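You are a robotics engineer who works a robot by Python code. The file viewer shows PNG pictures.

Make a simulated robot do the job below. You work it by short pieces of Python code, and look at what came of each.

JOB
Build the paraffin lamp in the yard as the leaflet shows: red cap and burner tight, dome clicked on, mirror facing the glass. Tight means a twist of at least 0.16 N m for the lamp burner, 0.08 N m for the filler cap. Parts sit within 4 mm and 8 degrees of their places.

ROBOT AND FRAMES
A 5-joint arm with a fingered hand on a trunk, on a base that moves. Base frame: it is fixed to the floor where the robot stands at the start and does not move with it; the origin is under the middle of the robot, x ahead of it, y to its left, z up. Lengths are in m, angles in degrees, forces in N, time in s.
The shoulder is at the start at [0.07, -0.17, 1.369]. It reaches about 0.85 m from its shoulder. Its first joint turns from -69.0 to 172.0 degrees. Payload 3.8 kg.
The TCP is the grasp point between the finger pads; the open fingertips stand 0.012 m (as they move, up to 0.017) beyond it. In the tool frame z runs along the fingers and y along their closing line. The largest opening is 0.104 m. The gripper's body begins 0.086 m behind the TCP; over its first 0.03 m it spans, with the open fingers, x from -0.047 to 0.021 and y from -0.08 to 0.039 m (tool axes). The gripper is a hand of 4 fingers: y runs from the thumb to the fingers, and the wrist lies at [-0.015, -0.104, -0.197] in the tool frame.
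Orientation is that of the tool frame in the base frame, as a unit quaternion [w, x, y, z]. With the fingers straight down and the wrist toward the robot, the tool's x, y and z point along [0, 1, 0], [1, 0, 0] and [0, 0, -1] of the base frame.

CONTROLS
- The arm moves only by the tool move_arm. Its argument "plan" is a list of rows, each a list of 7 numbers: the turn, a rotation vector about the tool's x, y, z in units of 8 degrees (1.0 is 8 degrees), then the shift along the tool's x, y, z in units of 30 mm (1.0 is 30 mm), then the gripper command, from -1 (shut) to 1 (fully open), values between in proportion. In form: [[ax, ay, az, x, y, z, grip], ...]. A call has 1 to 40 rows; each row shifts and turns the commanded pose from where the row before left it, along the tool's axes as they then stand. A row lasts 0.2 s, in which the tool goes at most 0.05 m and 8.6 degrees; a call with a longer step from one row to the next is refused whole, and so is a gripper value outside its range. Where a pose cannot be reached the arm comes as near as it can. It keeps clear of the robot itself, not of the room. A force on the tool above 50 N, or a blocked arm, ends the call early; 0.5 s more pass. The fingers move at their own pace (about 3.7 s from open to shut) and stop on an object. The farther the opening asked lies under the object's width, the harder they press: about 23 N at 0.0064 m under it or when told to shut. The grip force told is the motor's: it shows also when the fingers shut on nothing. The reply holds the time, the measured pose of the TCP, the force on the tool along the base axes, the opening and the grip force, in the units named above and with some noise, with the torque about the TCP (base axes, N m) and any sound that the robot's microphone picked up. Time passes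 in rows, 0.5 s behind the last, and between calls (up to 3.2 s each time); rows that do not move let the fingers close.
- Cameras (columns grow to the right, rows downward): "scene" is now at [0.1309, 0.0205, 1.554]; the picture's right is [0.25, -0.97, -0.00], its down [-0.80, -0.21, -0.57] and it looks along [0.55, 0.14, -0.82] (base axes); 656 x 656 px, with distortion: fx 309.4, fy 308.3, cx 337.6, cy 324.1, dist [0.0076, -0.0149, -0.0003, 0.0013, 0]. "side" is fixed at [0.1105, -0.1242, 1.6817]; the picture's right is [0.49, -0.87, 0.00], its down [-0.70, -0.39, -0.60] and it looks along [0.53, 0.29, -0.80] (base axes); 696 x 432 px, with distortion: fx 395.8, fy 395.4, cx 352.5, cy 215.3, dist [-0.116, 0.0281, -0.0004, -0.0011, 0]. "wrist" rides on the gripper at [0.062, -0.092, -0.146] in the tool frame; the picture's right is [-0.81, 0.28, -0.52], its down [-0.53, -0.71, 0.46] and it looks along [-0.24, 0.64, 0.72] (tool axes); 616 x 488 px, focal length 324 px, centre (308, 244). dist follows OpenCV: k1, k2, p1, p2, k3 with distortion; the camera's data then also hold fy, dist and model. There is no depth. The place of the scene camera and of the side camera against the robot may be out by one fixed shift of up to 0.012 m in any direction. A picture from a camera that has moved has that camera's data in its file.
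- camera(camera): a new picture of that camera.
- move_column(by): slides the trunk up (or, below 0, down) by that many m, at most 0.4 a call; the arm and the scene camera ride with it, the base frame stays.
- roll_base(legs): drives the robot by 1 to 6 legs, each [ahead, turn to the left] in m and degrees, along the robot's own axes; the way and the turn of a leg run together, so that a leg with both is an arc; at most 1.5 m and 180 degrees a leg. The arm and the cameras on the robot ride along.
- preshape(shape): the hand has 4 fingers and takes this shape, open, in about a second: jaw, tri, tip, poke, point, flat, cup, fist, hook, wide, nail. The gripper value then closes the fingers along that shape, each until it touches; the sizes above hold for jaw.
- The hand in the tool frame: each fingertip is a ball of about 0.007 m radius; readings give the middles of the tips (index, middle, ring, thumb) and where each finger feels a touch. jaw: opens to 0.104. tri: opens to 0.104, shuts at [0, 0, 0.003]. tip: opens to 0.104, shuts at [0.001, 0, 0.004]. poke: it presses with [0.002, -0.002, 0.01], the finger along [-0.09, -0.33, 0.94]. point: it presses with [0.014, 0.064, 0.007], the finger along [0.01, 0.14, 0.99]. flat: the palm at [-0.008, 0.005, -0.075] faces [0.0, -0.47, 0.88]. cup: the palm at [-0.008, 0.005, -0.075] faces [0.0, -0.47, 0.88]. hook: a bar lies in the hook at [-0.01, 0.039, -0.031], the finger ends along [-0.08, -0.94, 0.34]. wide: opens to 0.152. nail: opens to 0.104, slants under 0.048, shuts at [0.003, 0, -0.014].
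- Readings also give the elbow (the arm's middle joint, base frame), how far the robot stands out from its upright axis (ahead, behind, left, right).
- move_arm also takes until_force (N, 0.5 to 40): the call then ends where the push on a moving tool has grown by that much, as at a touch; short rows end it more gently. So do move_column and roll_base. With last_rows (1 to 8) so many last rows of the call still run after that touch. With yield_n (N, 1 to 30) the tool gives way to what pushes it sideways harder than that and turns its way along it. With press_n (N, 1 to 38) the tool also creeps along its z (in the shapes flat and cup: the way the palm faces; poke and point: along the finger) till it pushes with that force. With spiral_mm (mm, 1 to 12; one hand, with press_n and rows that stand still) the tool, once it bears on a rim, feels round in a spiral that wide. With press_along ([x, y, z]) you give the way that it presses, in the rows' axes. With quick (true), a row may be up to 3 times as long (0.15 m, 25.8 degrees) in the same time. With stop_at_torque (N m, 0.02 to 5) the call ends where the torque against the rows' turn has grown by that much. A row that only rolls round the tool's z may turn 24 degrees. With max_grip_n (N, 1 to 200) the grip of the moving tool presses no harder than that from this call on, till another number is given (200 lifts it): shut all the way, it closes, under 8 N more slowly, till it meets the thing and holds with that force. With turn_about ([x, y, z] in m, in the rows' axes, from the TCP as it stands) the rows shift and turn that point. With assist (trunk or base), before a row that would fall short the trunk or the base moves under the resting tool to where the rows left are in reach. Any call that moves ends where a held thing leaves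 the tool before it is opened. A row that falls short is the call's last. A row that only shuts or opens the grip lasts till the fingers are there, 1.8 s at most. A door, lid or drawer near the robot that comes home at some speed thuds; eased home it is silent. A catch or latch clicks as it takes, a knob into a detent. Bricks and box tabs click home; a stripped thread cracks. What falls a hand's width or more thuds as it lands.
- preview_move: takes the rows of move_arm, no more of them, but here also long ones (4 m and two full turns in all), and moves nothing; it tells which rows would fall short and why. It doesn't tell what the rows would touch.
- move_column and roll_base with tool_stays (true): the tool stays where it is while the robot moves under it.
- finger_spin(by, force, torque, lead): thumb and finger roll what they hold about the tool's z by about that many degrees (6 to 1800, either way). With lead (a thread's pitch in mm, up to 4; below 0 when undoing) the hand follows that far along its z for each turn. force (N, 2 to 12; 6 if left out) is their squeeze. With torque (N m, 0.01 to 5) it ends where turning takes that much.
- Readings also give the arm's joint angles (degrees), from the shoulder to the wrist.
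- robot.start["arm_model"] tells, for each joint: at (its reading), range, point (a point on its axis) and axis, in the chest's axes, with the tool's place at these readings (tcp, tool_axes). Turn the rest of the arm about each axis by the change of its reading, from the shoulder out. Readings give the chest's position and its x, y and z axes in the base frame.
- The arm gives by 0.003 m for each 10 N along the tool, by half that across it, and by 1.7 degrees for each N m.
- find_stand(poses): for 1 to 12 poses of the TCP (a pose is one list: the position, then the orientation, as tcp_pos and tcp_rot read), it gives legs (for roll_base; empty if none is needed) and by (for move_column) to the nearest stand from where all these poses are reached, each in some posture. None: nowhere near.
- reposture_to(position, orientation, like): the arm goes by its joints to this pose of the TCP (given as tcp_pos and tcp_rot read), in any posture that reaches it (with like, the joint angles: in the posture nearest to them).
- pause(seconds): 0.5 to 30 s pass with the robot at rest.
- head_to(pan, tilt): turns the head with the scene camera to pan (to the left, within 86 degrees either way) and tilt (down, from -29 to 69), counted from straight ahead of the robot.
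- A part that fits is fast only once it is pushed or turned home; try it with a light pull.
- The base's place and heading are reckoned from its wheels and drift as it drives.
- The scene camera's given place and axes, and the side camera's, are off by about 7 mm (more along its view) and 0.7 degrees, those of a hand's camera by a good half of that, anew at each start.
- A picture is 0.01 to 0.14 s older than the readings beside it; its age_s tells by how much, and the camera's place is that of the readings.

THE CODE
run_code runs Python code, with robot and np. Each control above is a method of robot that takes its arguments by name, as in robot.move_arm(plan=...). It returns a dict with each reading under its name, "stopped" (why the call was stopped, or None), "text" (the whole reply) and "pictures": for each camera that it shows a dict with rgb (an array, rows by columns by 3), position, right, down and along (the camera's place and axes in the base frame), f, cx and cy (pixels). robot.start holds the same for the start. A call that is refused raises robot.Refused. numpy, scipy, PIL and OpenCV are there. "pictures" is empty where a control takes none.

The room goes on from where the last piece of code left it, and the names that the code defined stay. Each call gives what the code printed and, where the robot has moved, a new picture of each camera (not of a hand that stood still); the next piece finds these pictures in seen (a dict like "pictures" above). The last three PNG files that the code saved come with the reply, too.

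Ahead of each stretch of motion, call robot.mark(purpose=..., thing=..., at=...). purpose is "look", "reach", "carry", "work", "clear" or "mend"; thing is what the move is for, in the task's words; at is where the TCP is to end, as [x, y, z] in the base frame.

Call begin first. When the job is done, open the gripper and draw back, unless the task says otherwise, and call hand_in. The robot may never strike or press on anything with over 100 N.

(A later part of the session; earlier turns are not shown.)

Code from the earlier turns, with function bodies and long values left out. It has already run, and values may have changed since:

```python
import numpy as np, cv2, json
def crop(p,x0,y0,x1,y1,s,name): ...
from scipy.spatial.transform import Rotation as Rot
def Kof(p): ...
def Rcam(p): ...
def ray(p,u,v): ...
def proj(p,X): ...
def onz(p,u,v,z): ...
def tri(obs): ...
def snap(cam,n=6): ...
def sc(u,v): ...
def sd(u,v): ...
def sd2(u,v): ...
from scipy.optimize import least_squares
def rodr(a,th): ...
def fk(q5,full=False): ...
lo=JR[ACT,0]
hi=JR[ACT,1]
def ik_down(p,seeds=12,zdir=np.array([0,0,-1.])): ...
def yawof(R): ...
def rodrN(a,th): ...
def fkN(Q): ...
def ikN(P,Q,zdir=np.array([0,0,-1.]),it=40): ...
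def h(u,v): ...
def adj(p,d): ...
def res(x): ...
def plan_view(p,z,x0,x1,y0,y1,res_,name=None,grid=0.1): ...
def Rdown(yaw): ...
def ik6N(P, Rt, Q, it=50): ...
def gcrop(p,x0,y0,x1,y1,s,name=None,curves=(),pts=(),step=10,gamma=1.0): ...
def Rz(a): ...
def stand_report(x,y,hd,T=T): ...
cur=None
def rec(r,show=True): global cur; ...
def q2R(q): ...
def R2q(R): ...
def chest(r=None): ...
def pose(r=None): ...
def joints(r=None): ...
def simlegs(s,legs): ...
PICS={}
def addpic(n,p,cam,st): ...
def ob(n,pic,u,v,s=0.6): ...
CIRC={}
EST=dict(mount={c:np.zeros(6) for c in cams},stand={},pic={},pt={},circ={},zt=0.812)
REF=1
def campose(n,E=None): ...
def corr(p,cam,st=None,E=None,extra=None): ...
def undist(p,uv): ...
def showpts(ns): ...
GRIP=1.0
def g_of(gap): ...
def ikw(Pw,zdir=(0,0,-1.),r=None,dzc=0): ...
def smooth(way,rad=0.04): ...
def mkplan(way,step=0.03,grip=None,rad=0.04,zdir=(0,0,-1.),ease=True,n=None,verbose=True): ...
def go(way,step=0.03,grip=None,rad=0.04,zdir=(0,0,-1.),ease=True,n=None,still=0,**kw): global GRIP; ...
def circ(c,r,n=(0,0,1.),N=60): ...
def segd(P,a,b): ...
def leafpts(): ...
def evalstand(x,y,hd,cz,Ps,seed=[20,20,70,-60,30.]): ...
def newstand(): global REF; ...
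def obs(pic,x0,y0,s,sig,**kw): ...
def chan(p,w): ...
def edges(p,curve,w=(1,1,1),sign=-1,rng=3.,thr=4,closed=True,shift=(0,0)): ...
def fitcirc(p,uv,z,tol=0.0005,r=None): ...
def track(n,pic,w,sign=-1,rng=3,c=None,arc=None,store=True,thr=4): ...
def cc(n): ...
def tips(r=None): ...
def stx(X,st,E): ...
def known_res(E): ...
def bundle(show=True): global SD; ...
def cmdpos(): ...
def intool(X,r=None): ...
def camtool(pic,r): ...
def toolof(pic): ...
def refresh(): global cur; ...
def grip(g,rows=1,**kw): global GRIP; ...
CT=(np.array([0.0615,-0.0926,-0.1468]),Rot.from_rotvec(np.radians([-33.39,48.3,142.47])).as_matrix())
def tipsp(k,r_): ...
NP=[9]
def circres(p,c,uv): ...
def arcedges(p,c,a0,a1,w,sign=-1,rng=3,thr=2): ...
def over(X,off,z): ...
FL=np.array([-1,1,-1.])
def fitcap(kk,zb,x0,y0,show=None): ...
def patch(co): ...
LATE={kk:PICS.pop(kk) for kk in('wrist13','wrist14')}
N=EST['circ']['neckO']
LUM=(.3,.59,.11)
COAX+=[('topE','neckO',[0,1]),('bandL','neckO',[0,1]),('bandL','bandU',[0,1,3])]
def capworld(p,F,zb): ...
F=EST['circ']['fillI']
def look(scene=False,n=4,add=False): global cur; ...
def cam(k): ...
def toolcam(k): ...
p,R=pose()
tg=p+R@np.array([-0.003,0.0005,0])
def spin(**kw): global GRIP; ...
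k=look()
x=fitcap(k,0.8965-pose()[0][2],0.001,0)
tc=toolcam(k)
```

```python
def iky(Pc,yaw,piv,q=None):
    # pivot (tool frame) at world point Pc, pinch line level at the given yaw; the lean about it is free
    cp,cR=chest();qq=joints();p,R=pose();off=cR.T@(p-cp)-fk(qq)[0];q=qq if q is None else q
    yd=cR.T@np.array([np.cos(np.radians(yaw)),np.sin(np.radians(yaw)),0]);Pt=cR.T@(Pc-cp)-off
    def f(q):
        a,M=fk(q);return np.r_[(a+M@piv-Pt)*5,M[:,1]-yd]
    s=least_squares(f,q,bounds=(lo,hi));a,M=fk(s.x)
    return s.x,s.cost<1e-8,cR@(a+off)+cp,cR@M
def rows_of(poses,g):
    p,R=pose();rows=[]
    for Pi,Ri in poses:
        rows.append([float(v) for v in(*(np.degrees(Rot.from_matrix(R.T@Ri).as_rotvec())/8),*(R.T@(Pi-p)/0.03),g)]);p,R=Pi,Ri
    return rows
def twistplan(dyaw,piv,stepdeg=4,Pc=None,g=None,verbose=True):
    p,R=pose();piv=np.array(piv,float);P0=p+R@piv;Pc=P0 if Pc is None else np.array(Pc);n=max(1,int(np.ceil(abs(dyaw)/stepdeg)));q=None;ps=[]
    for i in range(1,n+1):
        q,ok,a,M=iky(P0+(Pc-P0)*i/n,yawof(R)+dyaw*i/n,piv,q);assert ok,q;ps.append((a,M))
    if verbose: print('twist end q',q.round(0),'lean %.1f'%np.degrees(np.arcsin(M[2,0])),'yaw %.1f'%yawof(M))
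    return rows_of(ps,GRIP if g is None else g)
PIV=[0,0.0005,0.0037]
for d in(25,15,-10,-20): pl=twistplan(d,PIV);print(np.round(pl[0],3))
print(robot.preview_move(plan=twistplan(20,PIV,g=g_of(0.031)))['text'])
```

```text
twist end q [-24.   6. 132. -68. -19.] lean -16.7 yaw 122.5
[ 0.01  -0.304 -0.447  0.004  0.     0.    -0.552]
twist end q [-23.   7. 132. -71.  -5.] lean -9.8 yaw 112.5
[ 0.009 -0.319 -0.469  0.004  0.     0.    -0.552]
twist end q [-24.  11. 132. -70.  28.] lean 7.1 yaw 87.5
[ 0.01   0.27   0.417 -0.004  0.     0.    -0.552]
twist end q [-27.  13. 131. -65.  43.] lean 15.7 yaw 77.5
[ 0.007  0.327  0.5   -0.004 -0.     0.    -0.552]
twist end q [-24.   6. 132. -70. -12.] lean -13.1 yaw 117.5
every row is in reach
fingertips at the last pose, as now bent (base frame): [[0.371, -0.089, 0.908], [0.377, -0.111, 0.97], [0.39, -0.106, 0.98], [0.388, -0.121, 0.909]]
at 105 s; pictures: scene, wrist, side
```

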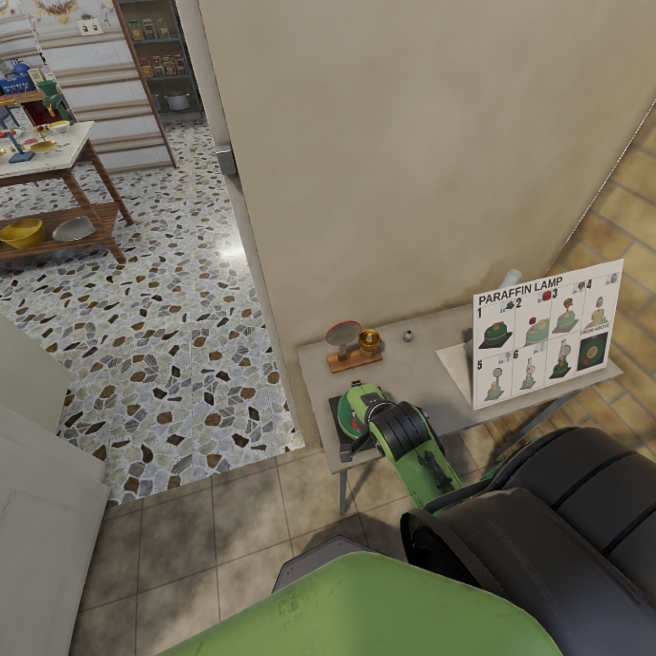

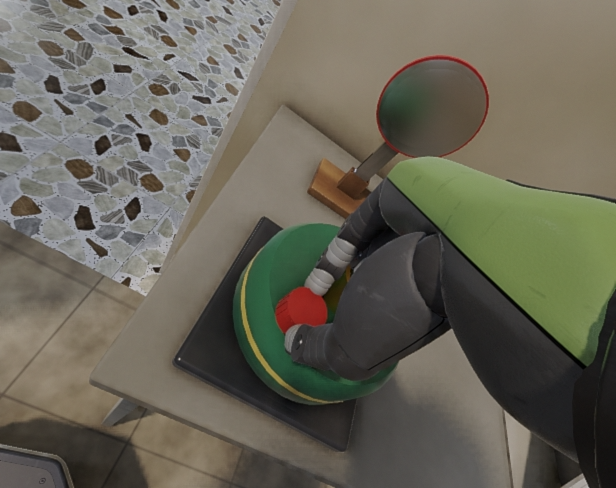

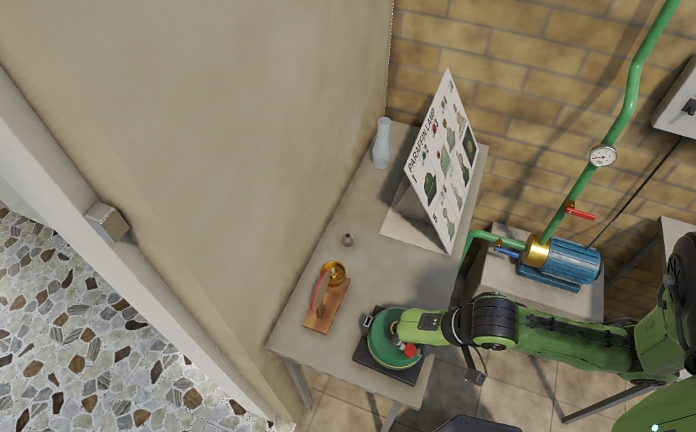

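```python
def brief(r):
    p,R=pose(r);print('t',r['t'],'p',p,'yaw %.1f'%yawof(R),'F',r.get('mean force',r['wrist_force']),'T',r['ft_torque'],'gap',r['finger_gap'],'gf',r['gripper_force'],'tips',r['fingertips'][::3],'touch',r.get('touch'),r['stopped'],[l for l in r['text'].split('\n') if 'sound' in l or 'heard' in l or 'click' in l or 'crack' in l or 'thud' in l])
def mv(pl,**kw):
    global GRIP
    GRIP=pl[-1][6];r=rec(robot.move_arm(plan=pl,**kw),False);brief(r);return r
def torque(n=3):
    Ts=[cur['ft_torque']];Fs=[]
    for i in range(n):
        r=rec(robot.pause(seconds=0.5),False);Ts.append(r['ft_torque']);Fs.append(r.get('mean force',r['wrist_force']))
    print('torque mean',np.mean(Ts,0).round(3),'z',np.array(Ts)[:,2],'force',np.mean(Fs,0).round(2));return np.mean(Ts,0),np.mean(Fs,0)
p,R=pose();CAPC=p+R@np.array([0.002,0.0015,0.0045]);print(CAPC)
g=g_of(0.032)
mv([[0,0,0,0,0,0,g]]*2+twistplan(25,PIV,5,Pc=CAPC,g=g),until_force=6)
Tb=torque(2)
mv([[0,0,0,0,0,0,-1]]*3,max_grip_n=30)
k=look()
```

```text
[ 0.3781 -0.1053  0.9073]
twist end q [-24.   5. 132. -68. -19.] lean -16.5 yaw 122.5
t 107.6 p [ 0.3773 -0.106   0.9097] yaw 122.6 F [-0.2, 0.0, 0.0] T [-0.02, 0.0, -0.04] gap 0.0319 gf 0.0 tips [[0.0009, 0.0225, 0.0046], [-0.0007, -0.0237, 0.003]] touch None None []
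torque mean [-0.013  0.02  -0.02 ] z [-0.04 -0.01 -0.01] force [0.   0.12 0.01]
t 110.5 p [ 0.3742 -0.1071  0.9105] yaw 122.5 F [-2.99, -2.47, -0.04] T [-0.06, -0.02, 0.1] gap 0.018 gf 23.0 tips [[0.0018, 0.0147, 0.0044], [-0.0013, -0.0163, 0.0029]] touch [[0.0, 0.0128, 0.0041], None, None, [-0.0021, -0.012, 0.0041]] None []
wrist17 tool [ 0.3744 -0.1076  0.9104] z [ 0.239   0.144  -0.9603] yaw 122.5
at 110 s; pictures: scene, wrist, side
```

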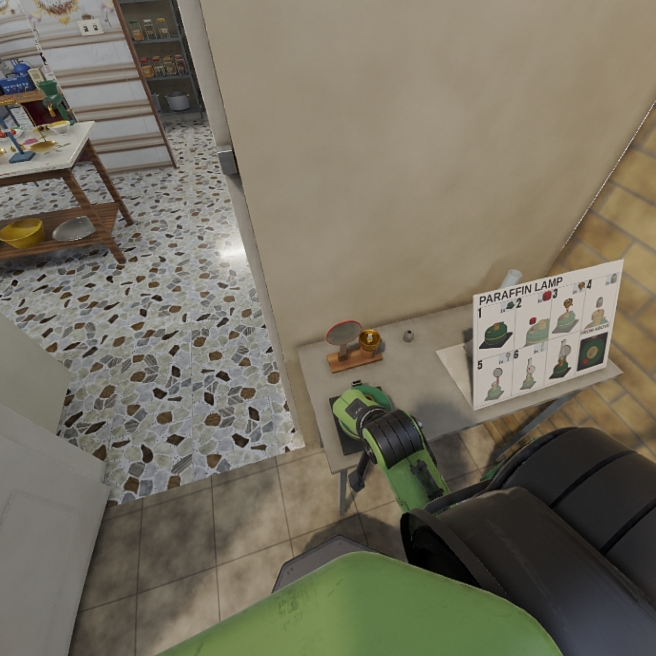

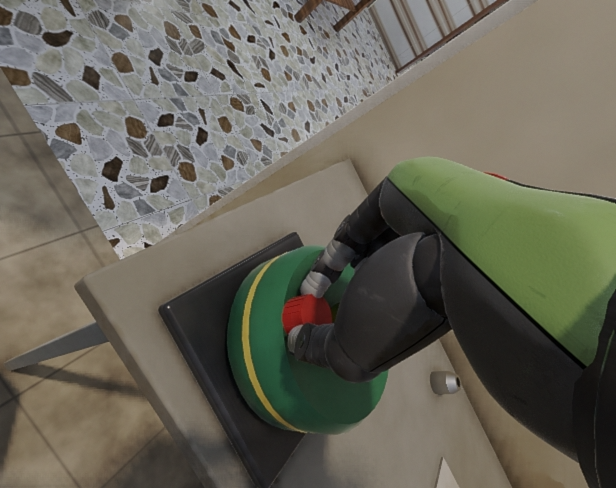

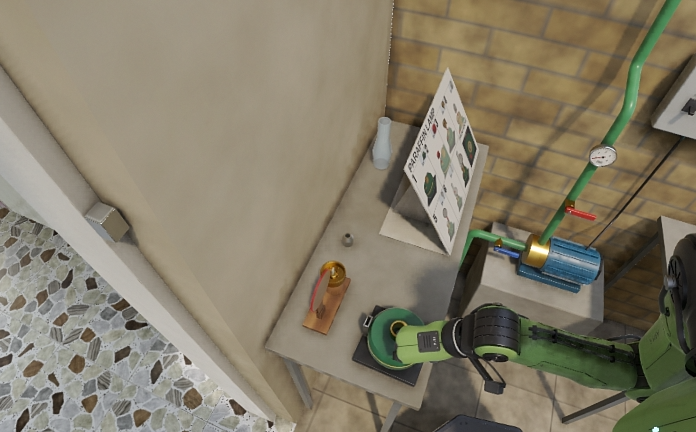

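```python
def twist(d,piv=PIV,relax=0.00035,stepdeg=2.5):
    p,R=pose();Fm=np.array(cur.get('mean force',cur['wrist_force']))
    return mv(twistplan(d,piv,stepdeg,Pc=p+R@np.array(piv)+Fm*[1,1,0]*relax,verbose=False)+[[0,0,0,0,0,0,GRIP]]*2)
for i in range(4):
    r=twist(-7)
    if r['stopped'] or r['ft_torque'][2]>0.11: break
torque(3);k=look()
gcrop(cam(k),250,250,370,380,6,'a.png');
```

```text
t 111.6 p [ 0.3729 -0.1088  0.9101] yaw 115.5 F [-7.74, -4.01, -0.15] T [-0.08, 0.02, 0.08] gap 0.0177 gf 23.1 tips [[0.0018, 0.0138, 0.0027], [0.0027, -0.0125, 0.0024]] touch [[0.0002, 0.011, 0.0037], None, None, [0.0008, -0.0094, 0.0038]] None []
t 113.5 p [ 0.3726 -0.107   0.9134] yaw 108.6 F [-6.58, -1.2, 3.6] T [-0.01, 0.02, -0.02] gap 0.008 gf 22.6 tips [[0.0023, 0.0086, 0.0015], [0.0082, 0.0038, -0.0009]] touch None stopped in row 5: the held thing left the tool; the commanded pose is now the measured one []
torque mean [0.    0.    0.008] z [-0.02  0.01  0.04  0.  ] force [-2.67  0.99 -0.01]
wrist18 tool [ 0.3716 -0.1069  0.9123] z [ 0.1023  0.043  -0.9938] yaw 108.6
at 115 s; pictures: scene, wrist, side, a.png
```

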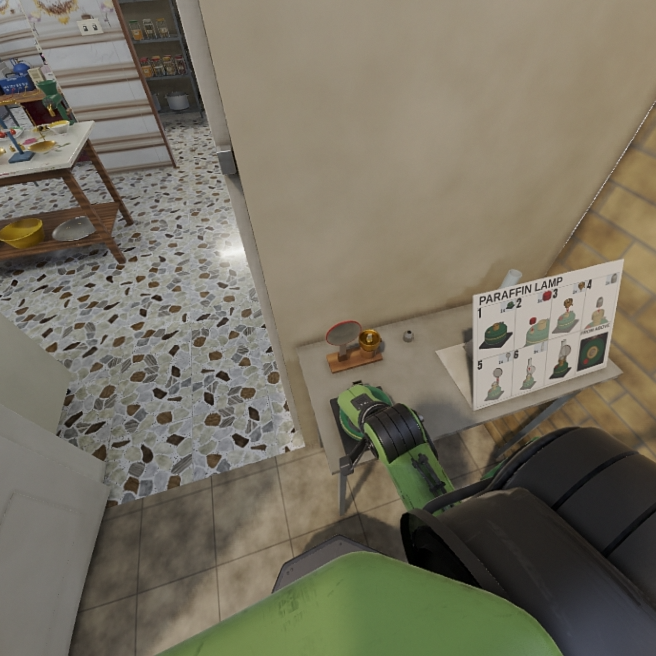

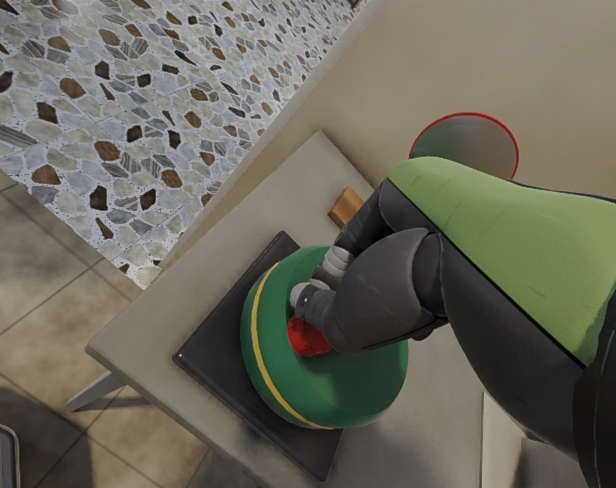

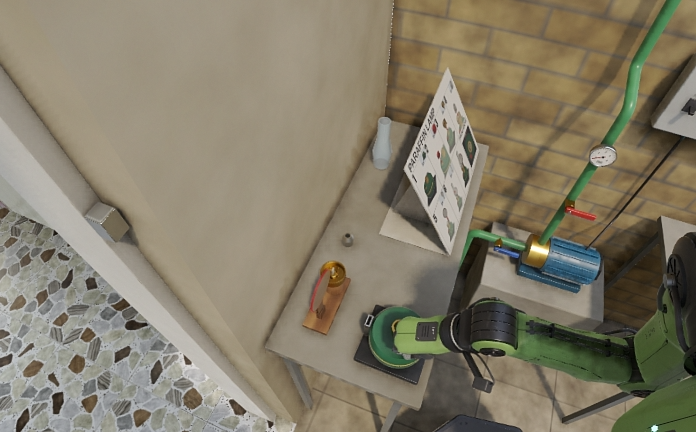

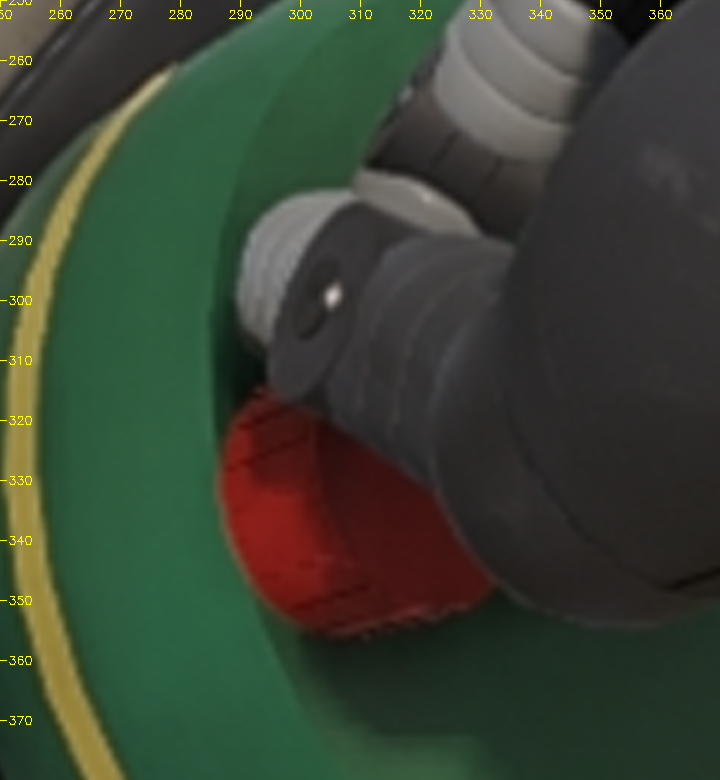

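```python
robot.mark(purpose='mend',thing='red cap',at=[0.382,-0.107,0.911])
p,R=pose()
ps=[];q=None
for f_,yw in((0.25,108.6),(0.55,110),(0.8,114),(1,118)):
    q,ok,a,M=iky(p+R@np.array(PIV)+np.array([0.006*max(0,f_-.5)*2,0,0.038*f_]),yw,np.array(PIV),q);ps.append((a,M))
mv(rows_of(ps,-1))
rec(robot.preshape(shape='tri'));GRIP=1
k=look();p=cam(k)
gcrop(p,150,200,420,470,5,'a.png',[cc(n) for n in('neckO','fillO','topE')],[EST['pt'][n] for n in('plateNL','plateNR','plateFR')],step=20,gamma=.8);
```

```text
t 116.4 p [ 0.3763 -0.1072  0.9413] yaw 113.1 F [0.6, 0.0, -0.5] T [0.04, 0.01, 0.01] gap 0.0072 gf 23.0 tips [[0.0005, 0.0103, 0.0027], [0.0079, 0.0047, -0.0014]] touch None stopped in row 3: the held thing left the tool; the commanded pose is now the measured one []
t: 117.4 | tcp_pos: [0.3762, -0.1071, 0.941] | tcp_rot: [0.085, -0.199, 0.976, 0.019] | wrist_force: [-0.2, 0.1, 1.1] | ft_torque: [-0.02, 0.0, 0.01] | finger_gap: 0.0912 | gripper_force: 0.0 | shape: tri | fingertips: [[0.0059, 0.0523, 0.0062], [-0.0103, 0.0488, 0.004], [-0.0258, -0.0073, -0.0567], [0.001, -0.057, 0.0019]] | joint angles: [-21.8, 6.5, 0.0, 136.9, 0.0, -77.0, -6.5] | robot x, y, heading: [0.2846, -0.4967, 105.3] | chest position: [0.2832, -0.495, 1.369] | head pan, tilt: [-25.0, 50.0]
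wrist19 tool [ 0.3757 -0.1072  0.9408] z [ 0.1592  0.0714 -0.9847] yaw 113.0
at 118 s; pictures: scene, wrist, side, a.png
```

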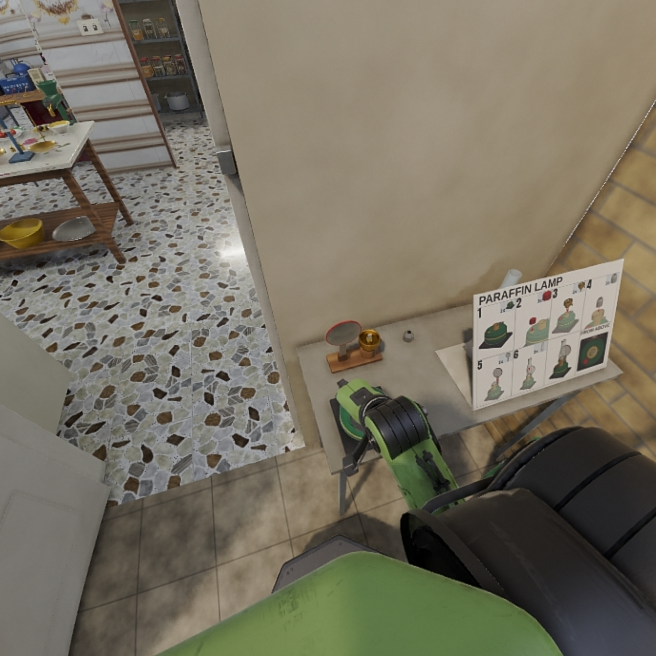

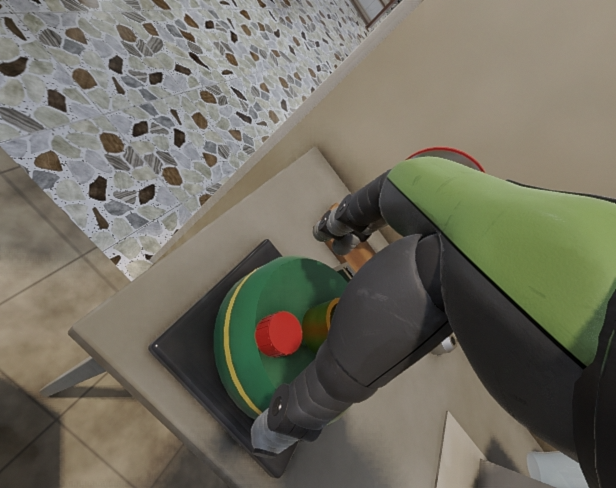

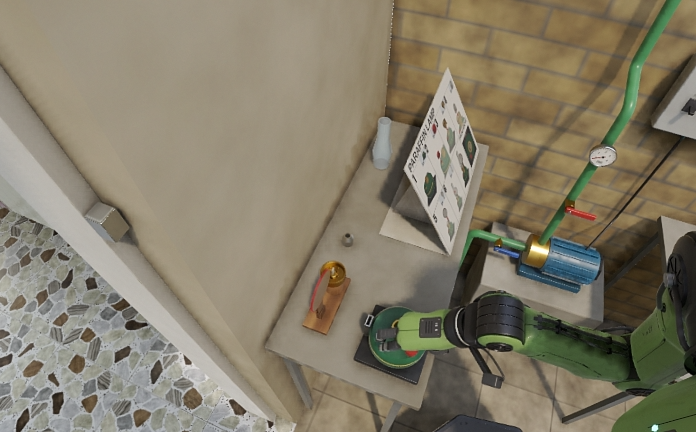

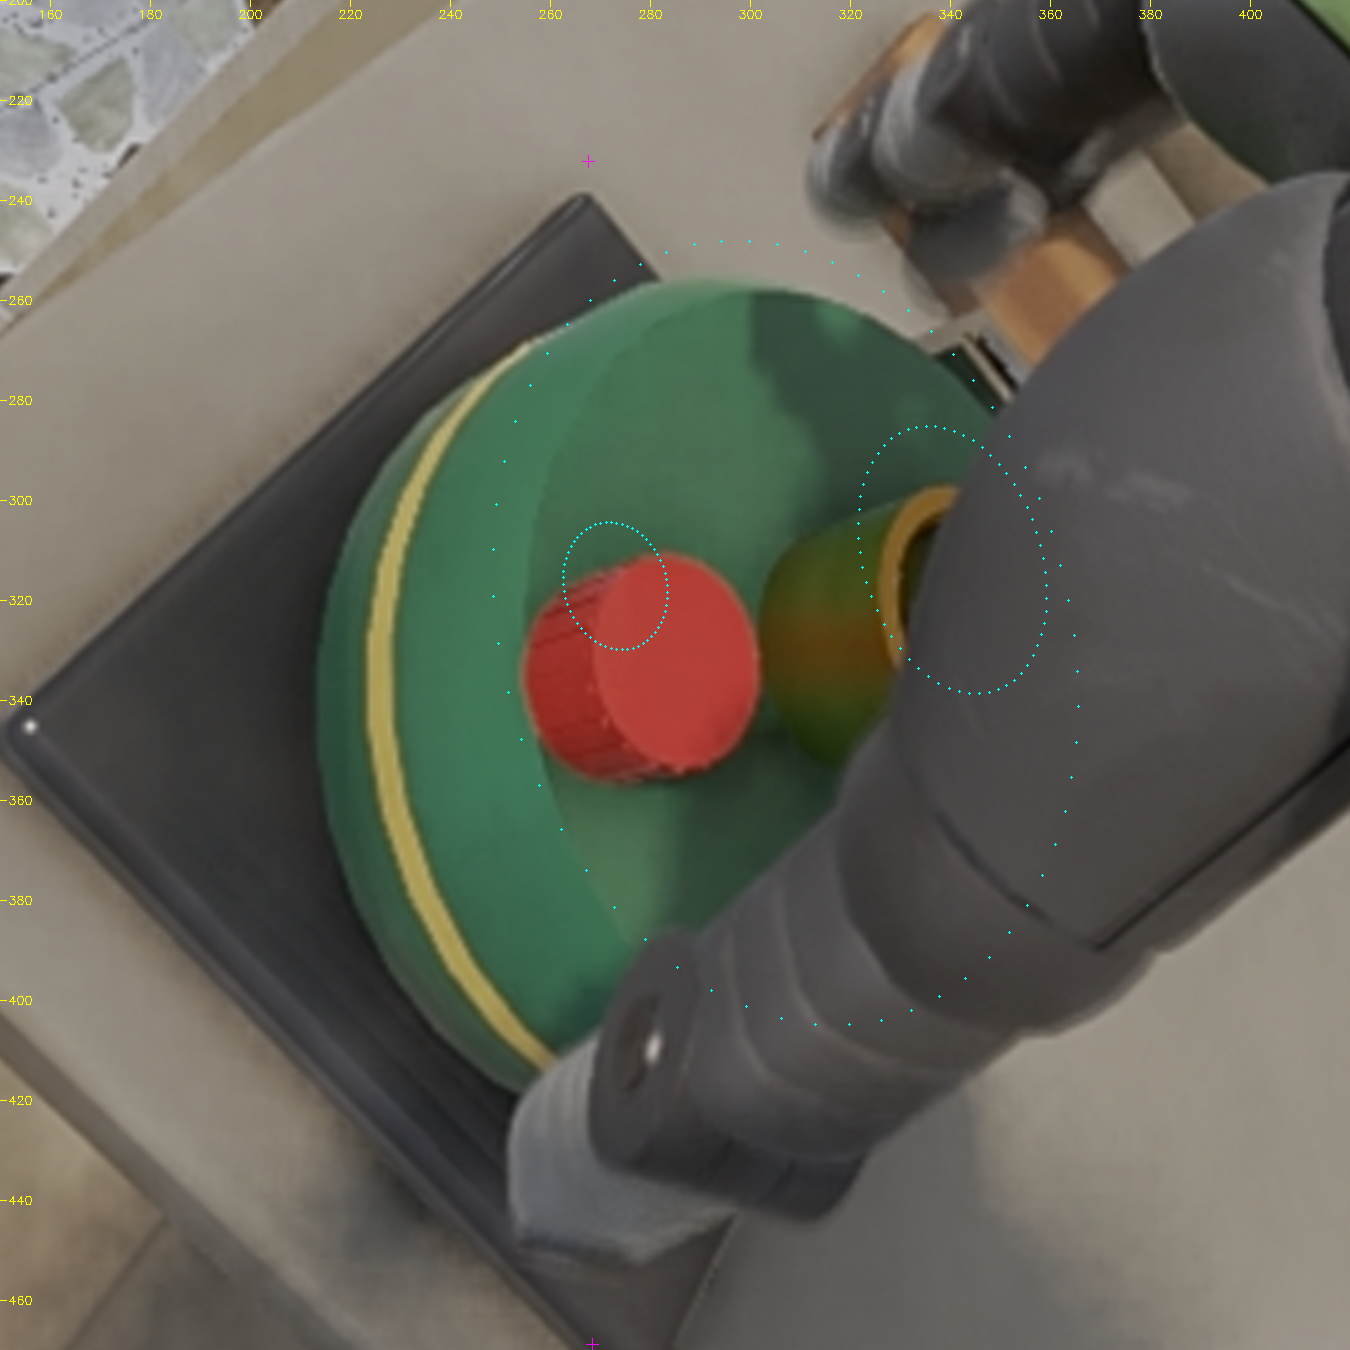

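```python
bundle(False)
def capfit(k,c0,zb=0.897):
    p=cam(k);c0=np.array(c0[:2],float);a=np.degrees(np.arctan2(*(c0-p['position'][:2])[::-1]))
    for it in range(3):
        eT=arcedges(p,[*c0,zb+.0158,.0123],a-80,a+80,(1,-1,0),rng=4);eB=arcedges(p,[*c0,zb,.0123],a+100,a+260,(1,-1,0),rng=4)
        s=least_squares(lambda x:np.r_[circres(p,np.array([x[0],x[1],zb+x[2],x[3]]),eT),circres(p,np.array([x[0],x[1],zb,x[3]]),eB),(x[3]-0.0123)/0.0001,(x[2]-0.0158)/0.0002],[*c0,.0158,.0123],x_scale=1e-3,loss='cauchy',f_scale=0.4);c0=s.x[:2]
    print('cap',s.x,np.median(np.abs(s.fun)).round(2));return c0
c=capfit(k,onz(cam(k),285,332,0.9128))
def moveY(Pc,yaw,piv,n,g=None,via=None,**kw):
    p,R=pose();piv=np.array(piv,float);P0=p+R@piv;pl=smooth([P0]+(via or [])+[np.array(Pc)],0.015)
    s=np.r_[0,np.cumsum(np.linalg.norm(np.diff(pl,axis=0),axis=1))];q=None;ps=[]
    for f_ in np.arange(1,n+1)/n:
        q,ok,a,M=iky(np.array([np.interp(f_*s[-1],s,pl[:,i]) for i in range(3)]),yawof(R)+(yaw-yawof(R))*f_,piv,q);assert ok,q;ps.append((a,M))
    print('  end q',q.round(0),'lean %.1f'%np.degrees(np.arcsin(M[2,0])))
    g=GRIP if g is None else g;still=kw.pop('still',0)
    return mv(rows_of(ps,g)+[[0,0,0,0,0,0,g]]*still,**kw)
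PIV3=[-0.001,0.0005,0.0037]
moveY([c[0],c[1],0.925],122,PIV3,8,g=g_of(0.034),still=3)
print(cur['fingertips'])
k=look();c=capfit(k,c);p=cam(k);print(intool([*c,0.906]))
gcrop(p,240,240,380,400,7,'a.png',[circ([*c,0.9128],.0123)]+[circ(x,0.007,x-p['position']) for x in tips()],step=20,gamma=.8);
```

```text
cap [ 0.384  -0.1089  0.0158  0.0124] 0.1
  end q [-25.   6. 135. -71. -18.] lean -16.7
t 120.1 p [ 0.3829 -0.1106  0.9288] yaw 121.8 F [-0.25, 0.34, -0.04] T [0.01, 0.01, 0.0] gap 0.0322 gf 0.1 tips [[0.0087, 0.0242, 0.0039], [-0.0006, -0.0246, 0.0032]] touch None None []
[[0.0087, 0.0242, 0.0039], [-0.0089, 0.0244, 0.0043], [-0.0252, -0.0062, -0.0554], [-0.0006, -0.0246, 0.0032]]
wrist20 tool [ 0.383  -0.1109  0.9282] z [ 0.2443  0.1516 -0.9578] yaw 121.8
cap [ 0.3838 -0.1091  0.0157  0.0123] 0.1
[0.0047 0.0011 0.0217]
at 120 s; pictures: scene, wrist, side, a.png
```

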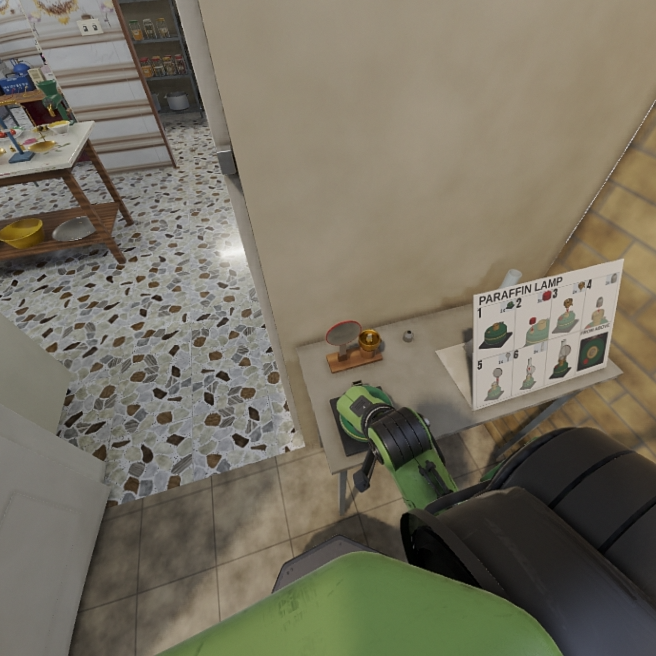

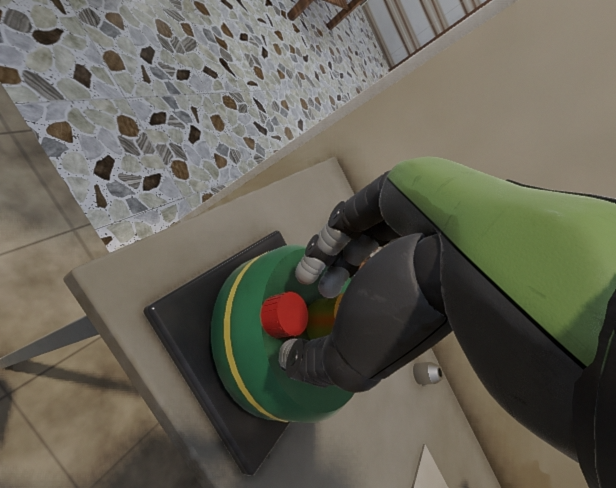

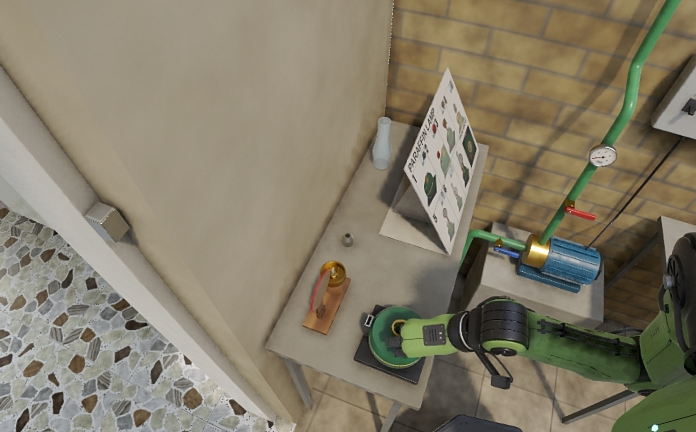

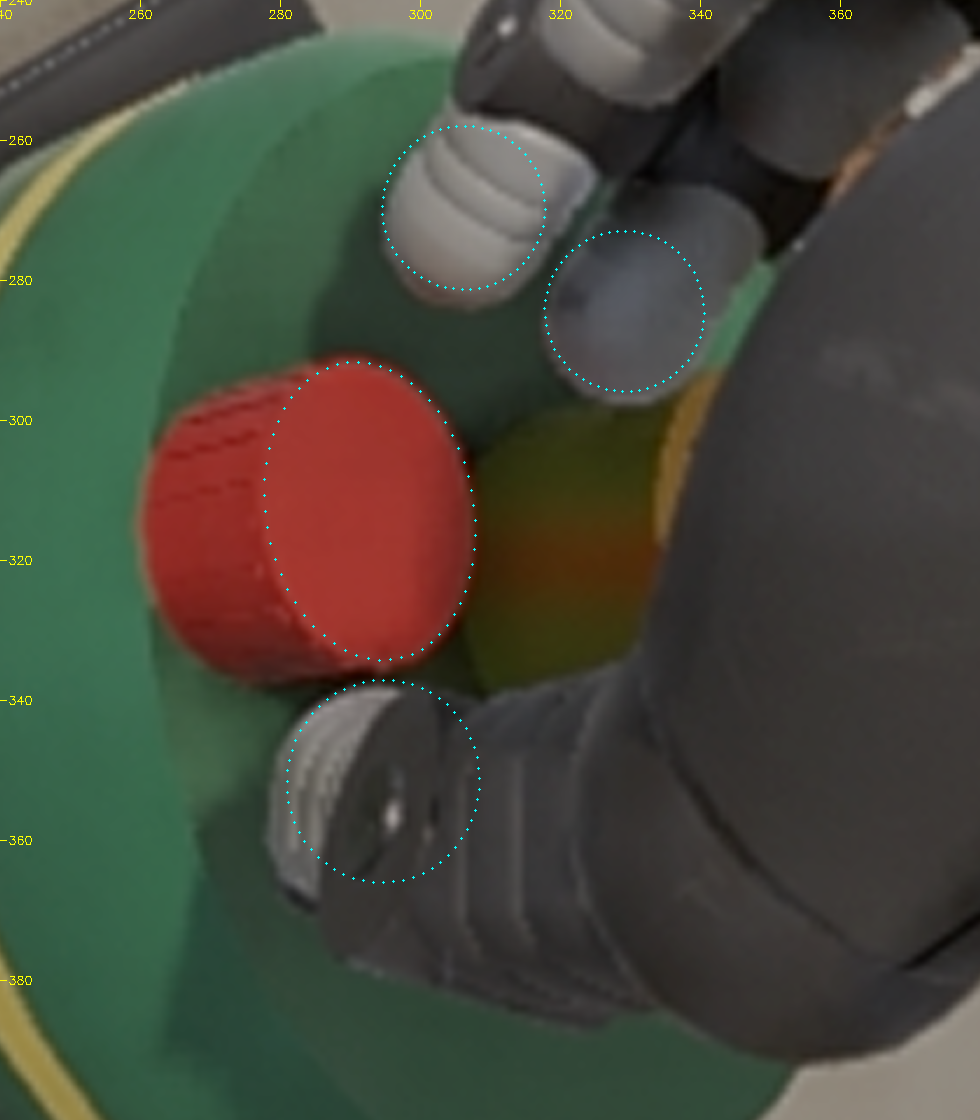

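```python
PIV3=[0,0.001,0.0037]
yv=pose()[1][:,1];c3=np.array([*c,0])+0.0007*yv*[1,1,0]
moveY([c3[0],c3[1],0.906],122,PIV3,7,until_force=2)
k=look();c=capfit(k,c);print(intool([*c,0.906]))
```

```text
end q [-25.   6. 132. -67. -17.] lean -16.6
t 122.4 p [ 0.382  -0.1114  0.9107] yaw 121.9 F [0.5, 0.1, 1.8] T [-0.01, 0.03, 0.0] gap 0.0325 gf 0.1 tips [[0.0087, 0.0242, 0.0039], [-0.0006, -0.0246, 0.0032]] touch [[0.0123, 0.0251, 0.0112], None, None, None] stopped in row 7: the force on the tool changed by as much as was asked; the commanded pose now lies on the row's line, as far along as the tool got []
wrist21 tool [ 0.3822 -0.1111  0.91  ] z [ 0.2416  0.1506 -0.9586] yaw 121.9
cap [ 0.3835 -0.1107  0.0155  0.0123] 0.11
[-0.0002 -0.0003  0.0042]
at 122 s; pictures: scene, wrist, side
```

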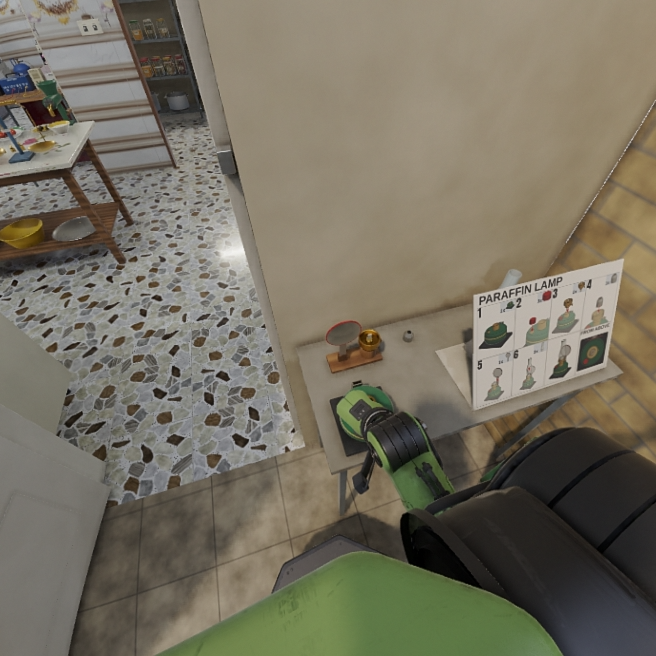

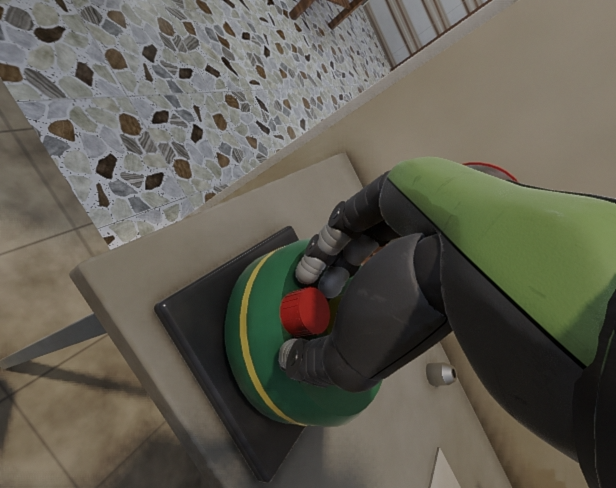

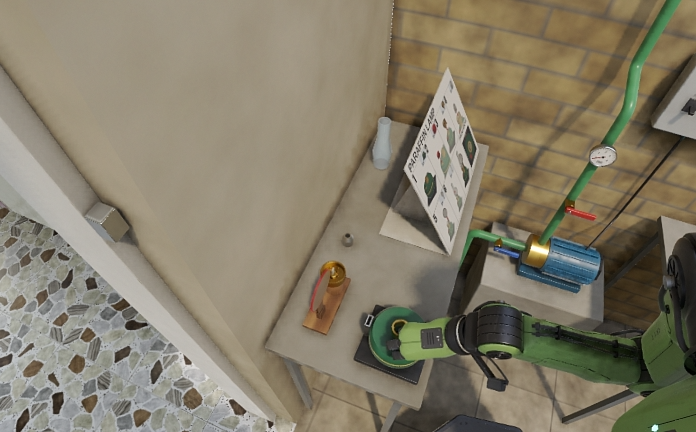

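```python
p,R=pose();robot.mark(purpose='work',thing='red cap',at=p.tolist())
moveY(p+R@np.array(PIV3)+[0,0,0.0008],121,PIV3,1)
mv([[0,0,0,0,0,0,-1]]*3,max_grip_n=18);print(cur['fingertips'])
torque(2)
k=look();c=capfit(k,c);print(intool([*c,0.906]))
gcrop(cam(k),250,250,370,380,6,'a.png');
```

```text
end q [-25.   6. 132. -67. -16.] lean -15.9
t 123.1 p [ 0.3835 -0.1104  0.9106] yaw 121.3 F [0.1, -0.3, -0.5] T [-0.05, -0.01, -0.02] gap 0.0331 gf 0.0 tips [[0.0083, 0.0246, 0.0044], [-0.0006, -0.0246, 0.0032]] touch None None []
t 125.0 p [ 0.3836 -0.1099  0.9105] yaw 121.2 F [-0.45, 0.5, 0.13] T [-0.01, 0.02, 0.02] gap 0.015 gf 16.0 tips [[0.0089, 0.0149, 0.0037], [0.0, -0.0142, 0.0025]] touch [[0.0072, 0.0114, 0.0038], [-0.0079, 0.0129, 0.0041], None, [-0.0006, -0.011, 0.0034]] None []
[[0.0089, 0.0149, 0.0037], [-0.0091, 0.0168, 0.0055], [-0.0249, -0.0063, -0.0643], [0.0, -0.0142, 0.0025]]
torque mean [0.   0.01 0.03] z [0.02 0.01 0.06] force [-0.62  0.33  0.18]
wrist22 tool [ 0.3829 -0.1102  0.9098] z [ 0.2362  0.1436 -0.961 ] yaw 121.3
cap [ 0.3843 -0.1107  0.0152  0.0123] 0.15
[ 0.0001 -0.0012  0.0039]
at 126 s; pictures: scene, wrist, side, a.png
```

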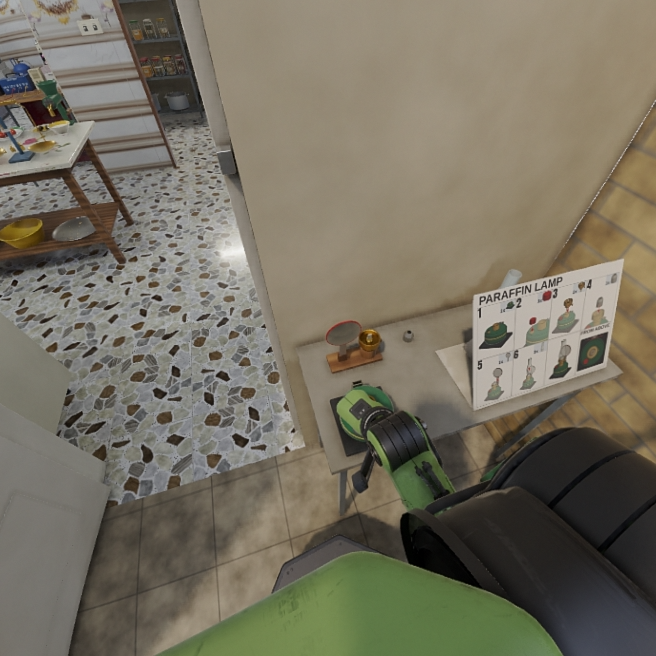

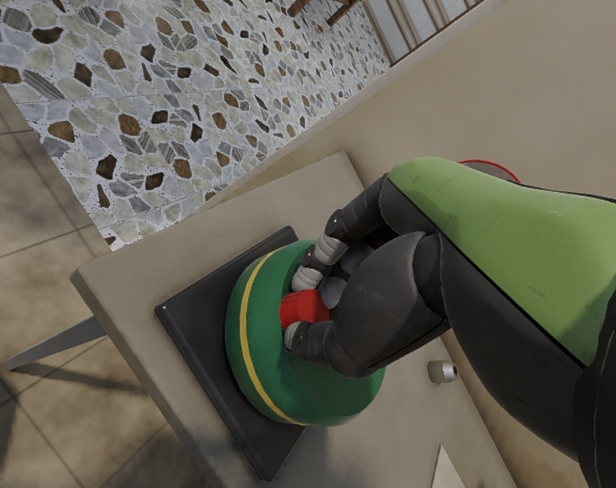

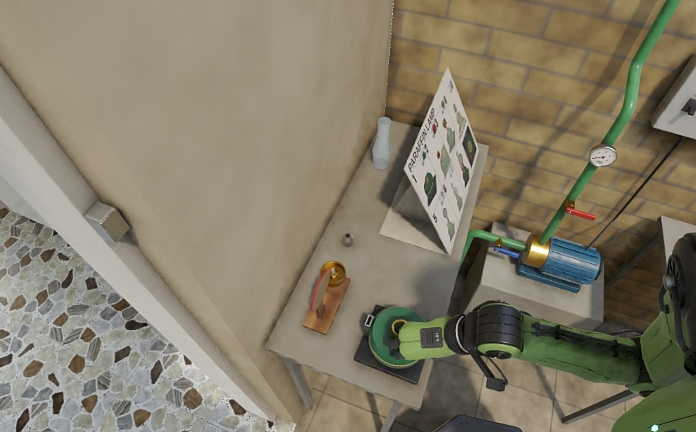

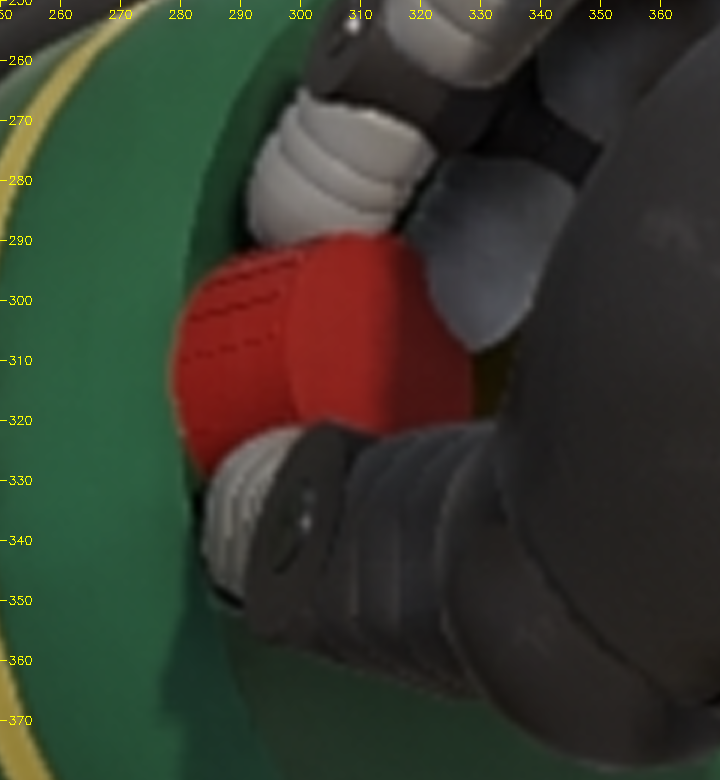

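```python
for i in range(2):
    r=twist(-7,PIV3,relax=0)
    if r['stopped'] or r['ft_torque'][2]>0.13: break
print(cur['fingertips'])
torque(3);k=look()
gcrop(cam(k),250,250,370,380,6,'a.png');
```

```text
t 127.0 p [ 0.3827 -0.1084  0.9114] yaw 114.1 F [-3.26, -0.43, 0.16] T [-0.02, -0.03, 0.1] gap 0.0148 gf 17.8 tips [[0.0073, 0.0145, 0.004], [-0.0008, -0.0149, 0.0033]] touch [[0.006, 0.0126, 0.0047], [-0.0071, 0.0132, 0.0035], None, [-0.0014, -0.0112, 0.0051]] None []
t 128.1 p [ 0.3817 -0.1082  0.9108] yaw 107.5 F [-5.27, -0.3, 0.38] T [0.05, -0.06, 0.18] gap 0.0147 gf 18.3 tips [[0.008, 0.0137, 0.0041], [-0.002, -0.0146, 0.0023]] touch [[0.0064, 0.0106, 0.0035], [-0.0071, 0.0137, 0.0054], None, [-0.0016, -0.011, 0.0041]] None []
[[0.008, 0.0137, 0.0041], [-0.0093, 0.0174, 0.0057], [-0.0247, -0.0044, -0.0655], [-0.002, -0.0146, 0.0023]]
torque mean [ 0.028 -0.03   0.17 ] z [0.18 0.17 0.18 0.15] force [-4.75 -0.21 -0.13]
wrist23 tool [ 0.3822 -0.1083  0.9102] z [ 0.112   0.0337 -0.9931] yaw 107.6
at 130 s; pictures: scene, wrist, side, a.png
```

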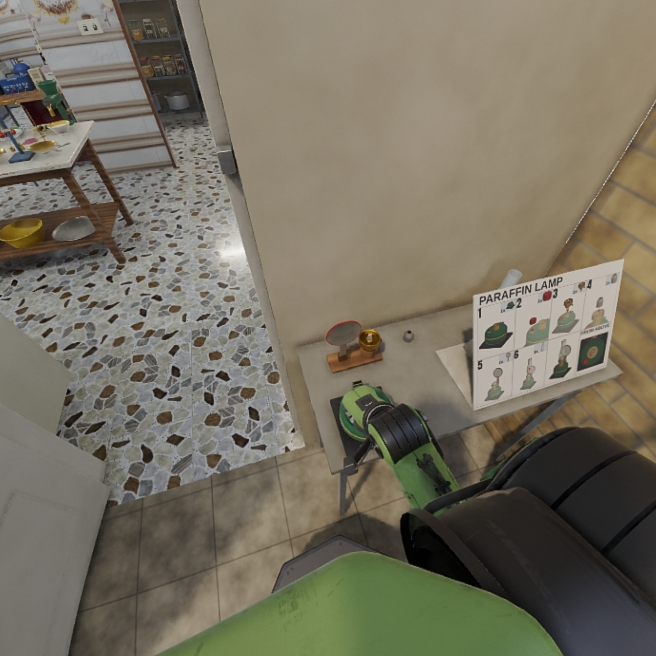

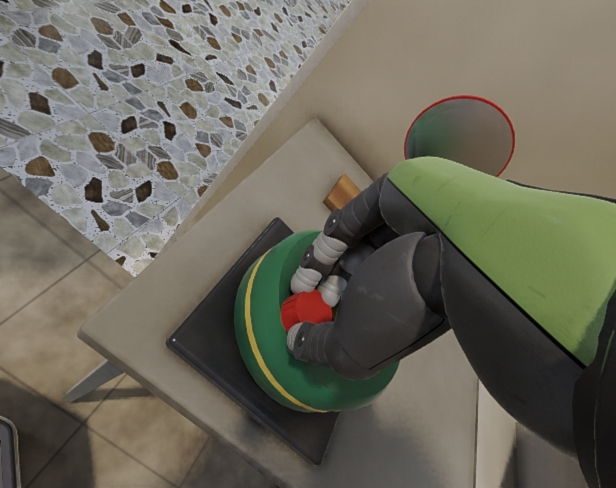

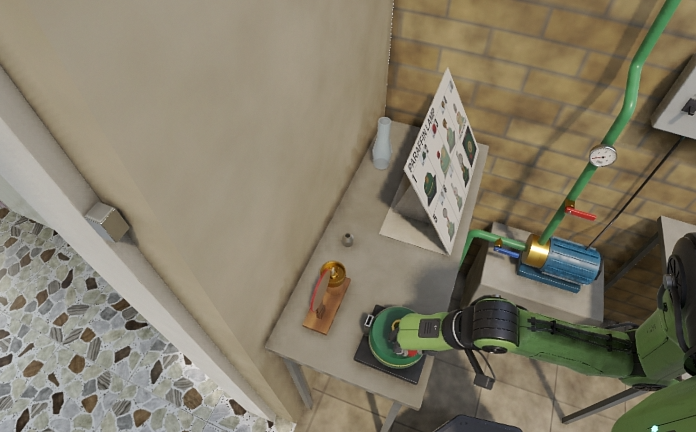

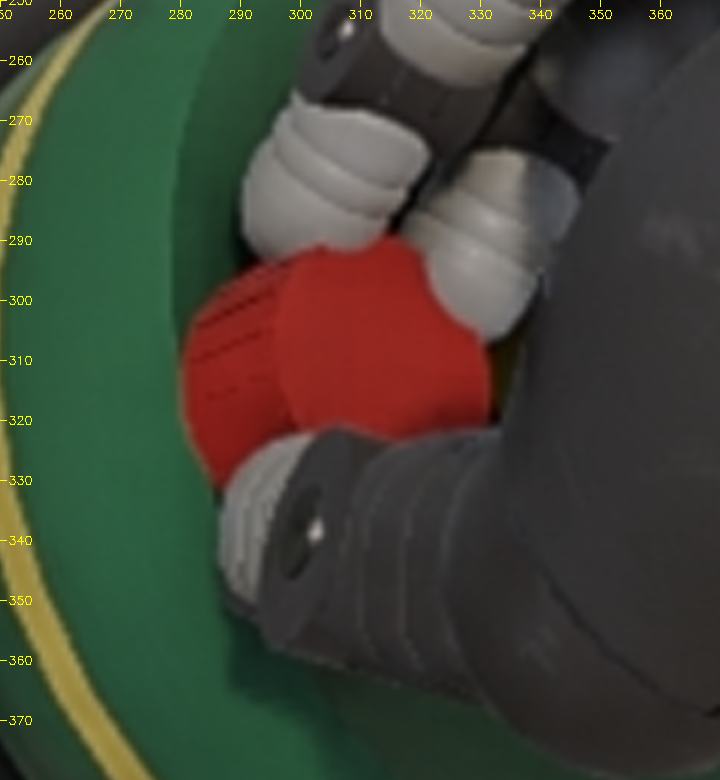

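```python
robot.mark(purpose='clear',thing='red cap',at=[0.383,-0.108,0.96])
mv([[0,0,0,0,0,0,g_of(0.030)]]*3);print(cur['fingertips'],cur['wrist_force'])
k=look();p=cam(k)
gcrop(p,250,230,400,380,7,'a.png',gamma=.7)
gcrop(snap('side',5),375,305,445,375,10,'b.png');
```

```text
t 131.2 p [ 0.3836 -0.1089  0.9091] yaw 107.3 F [-1.19, 0.26, -0.21] T [-0.03, 0.0, 0.01] gap 0.0307 gf 0.1 tips [[0.0095, 0.021, 0.0044], [0.0006, -0.0225, 0.0029]] touch None None []
[[0.0095, 0.021, 0.0044], [-0.0085, 0.022, 0.004], [-0.0254, -0.0069, -0.0545], [0.0006, -0.0225, 0.0029]] [-0.3, 0.2, 0.0]
wrist24 tool [ 0.3836 -0.1094  0.9096] z [ 0.1122  0.0323 -0.9932] yaw 107.3
at 131 s; pictures: scene, wrist, side, a.png, b.png
```

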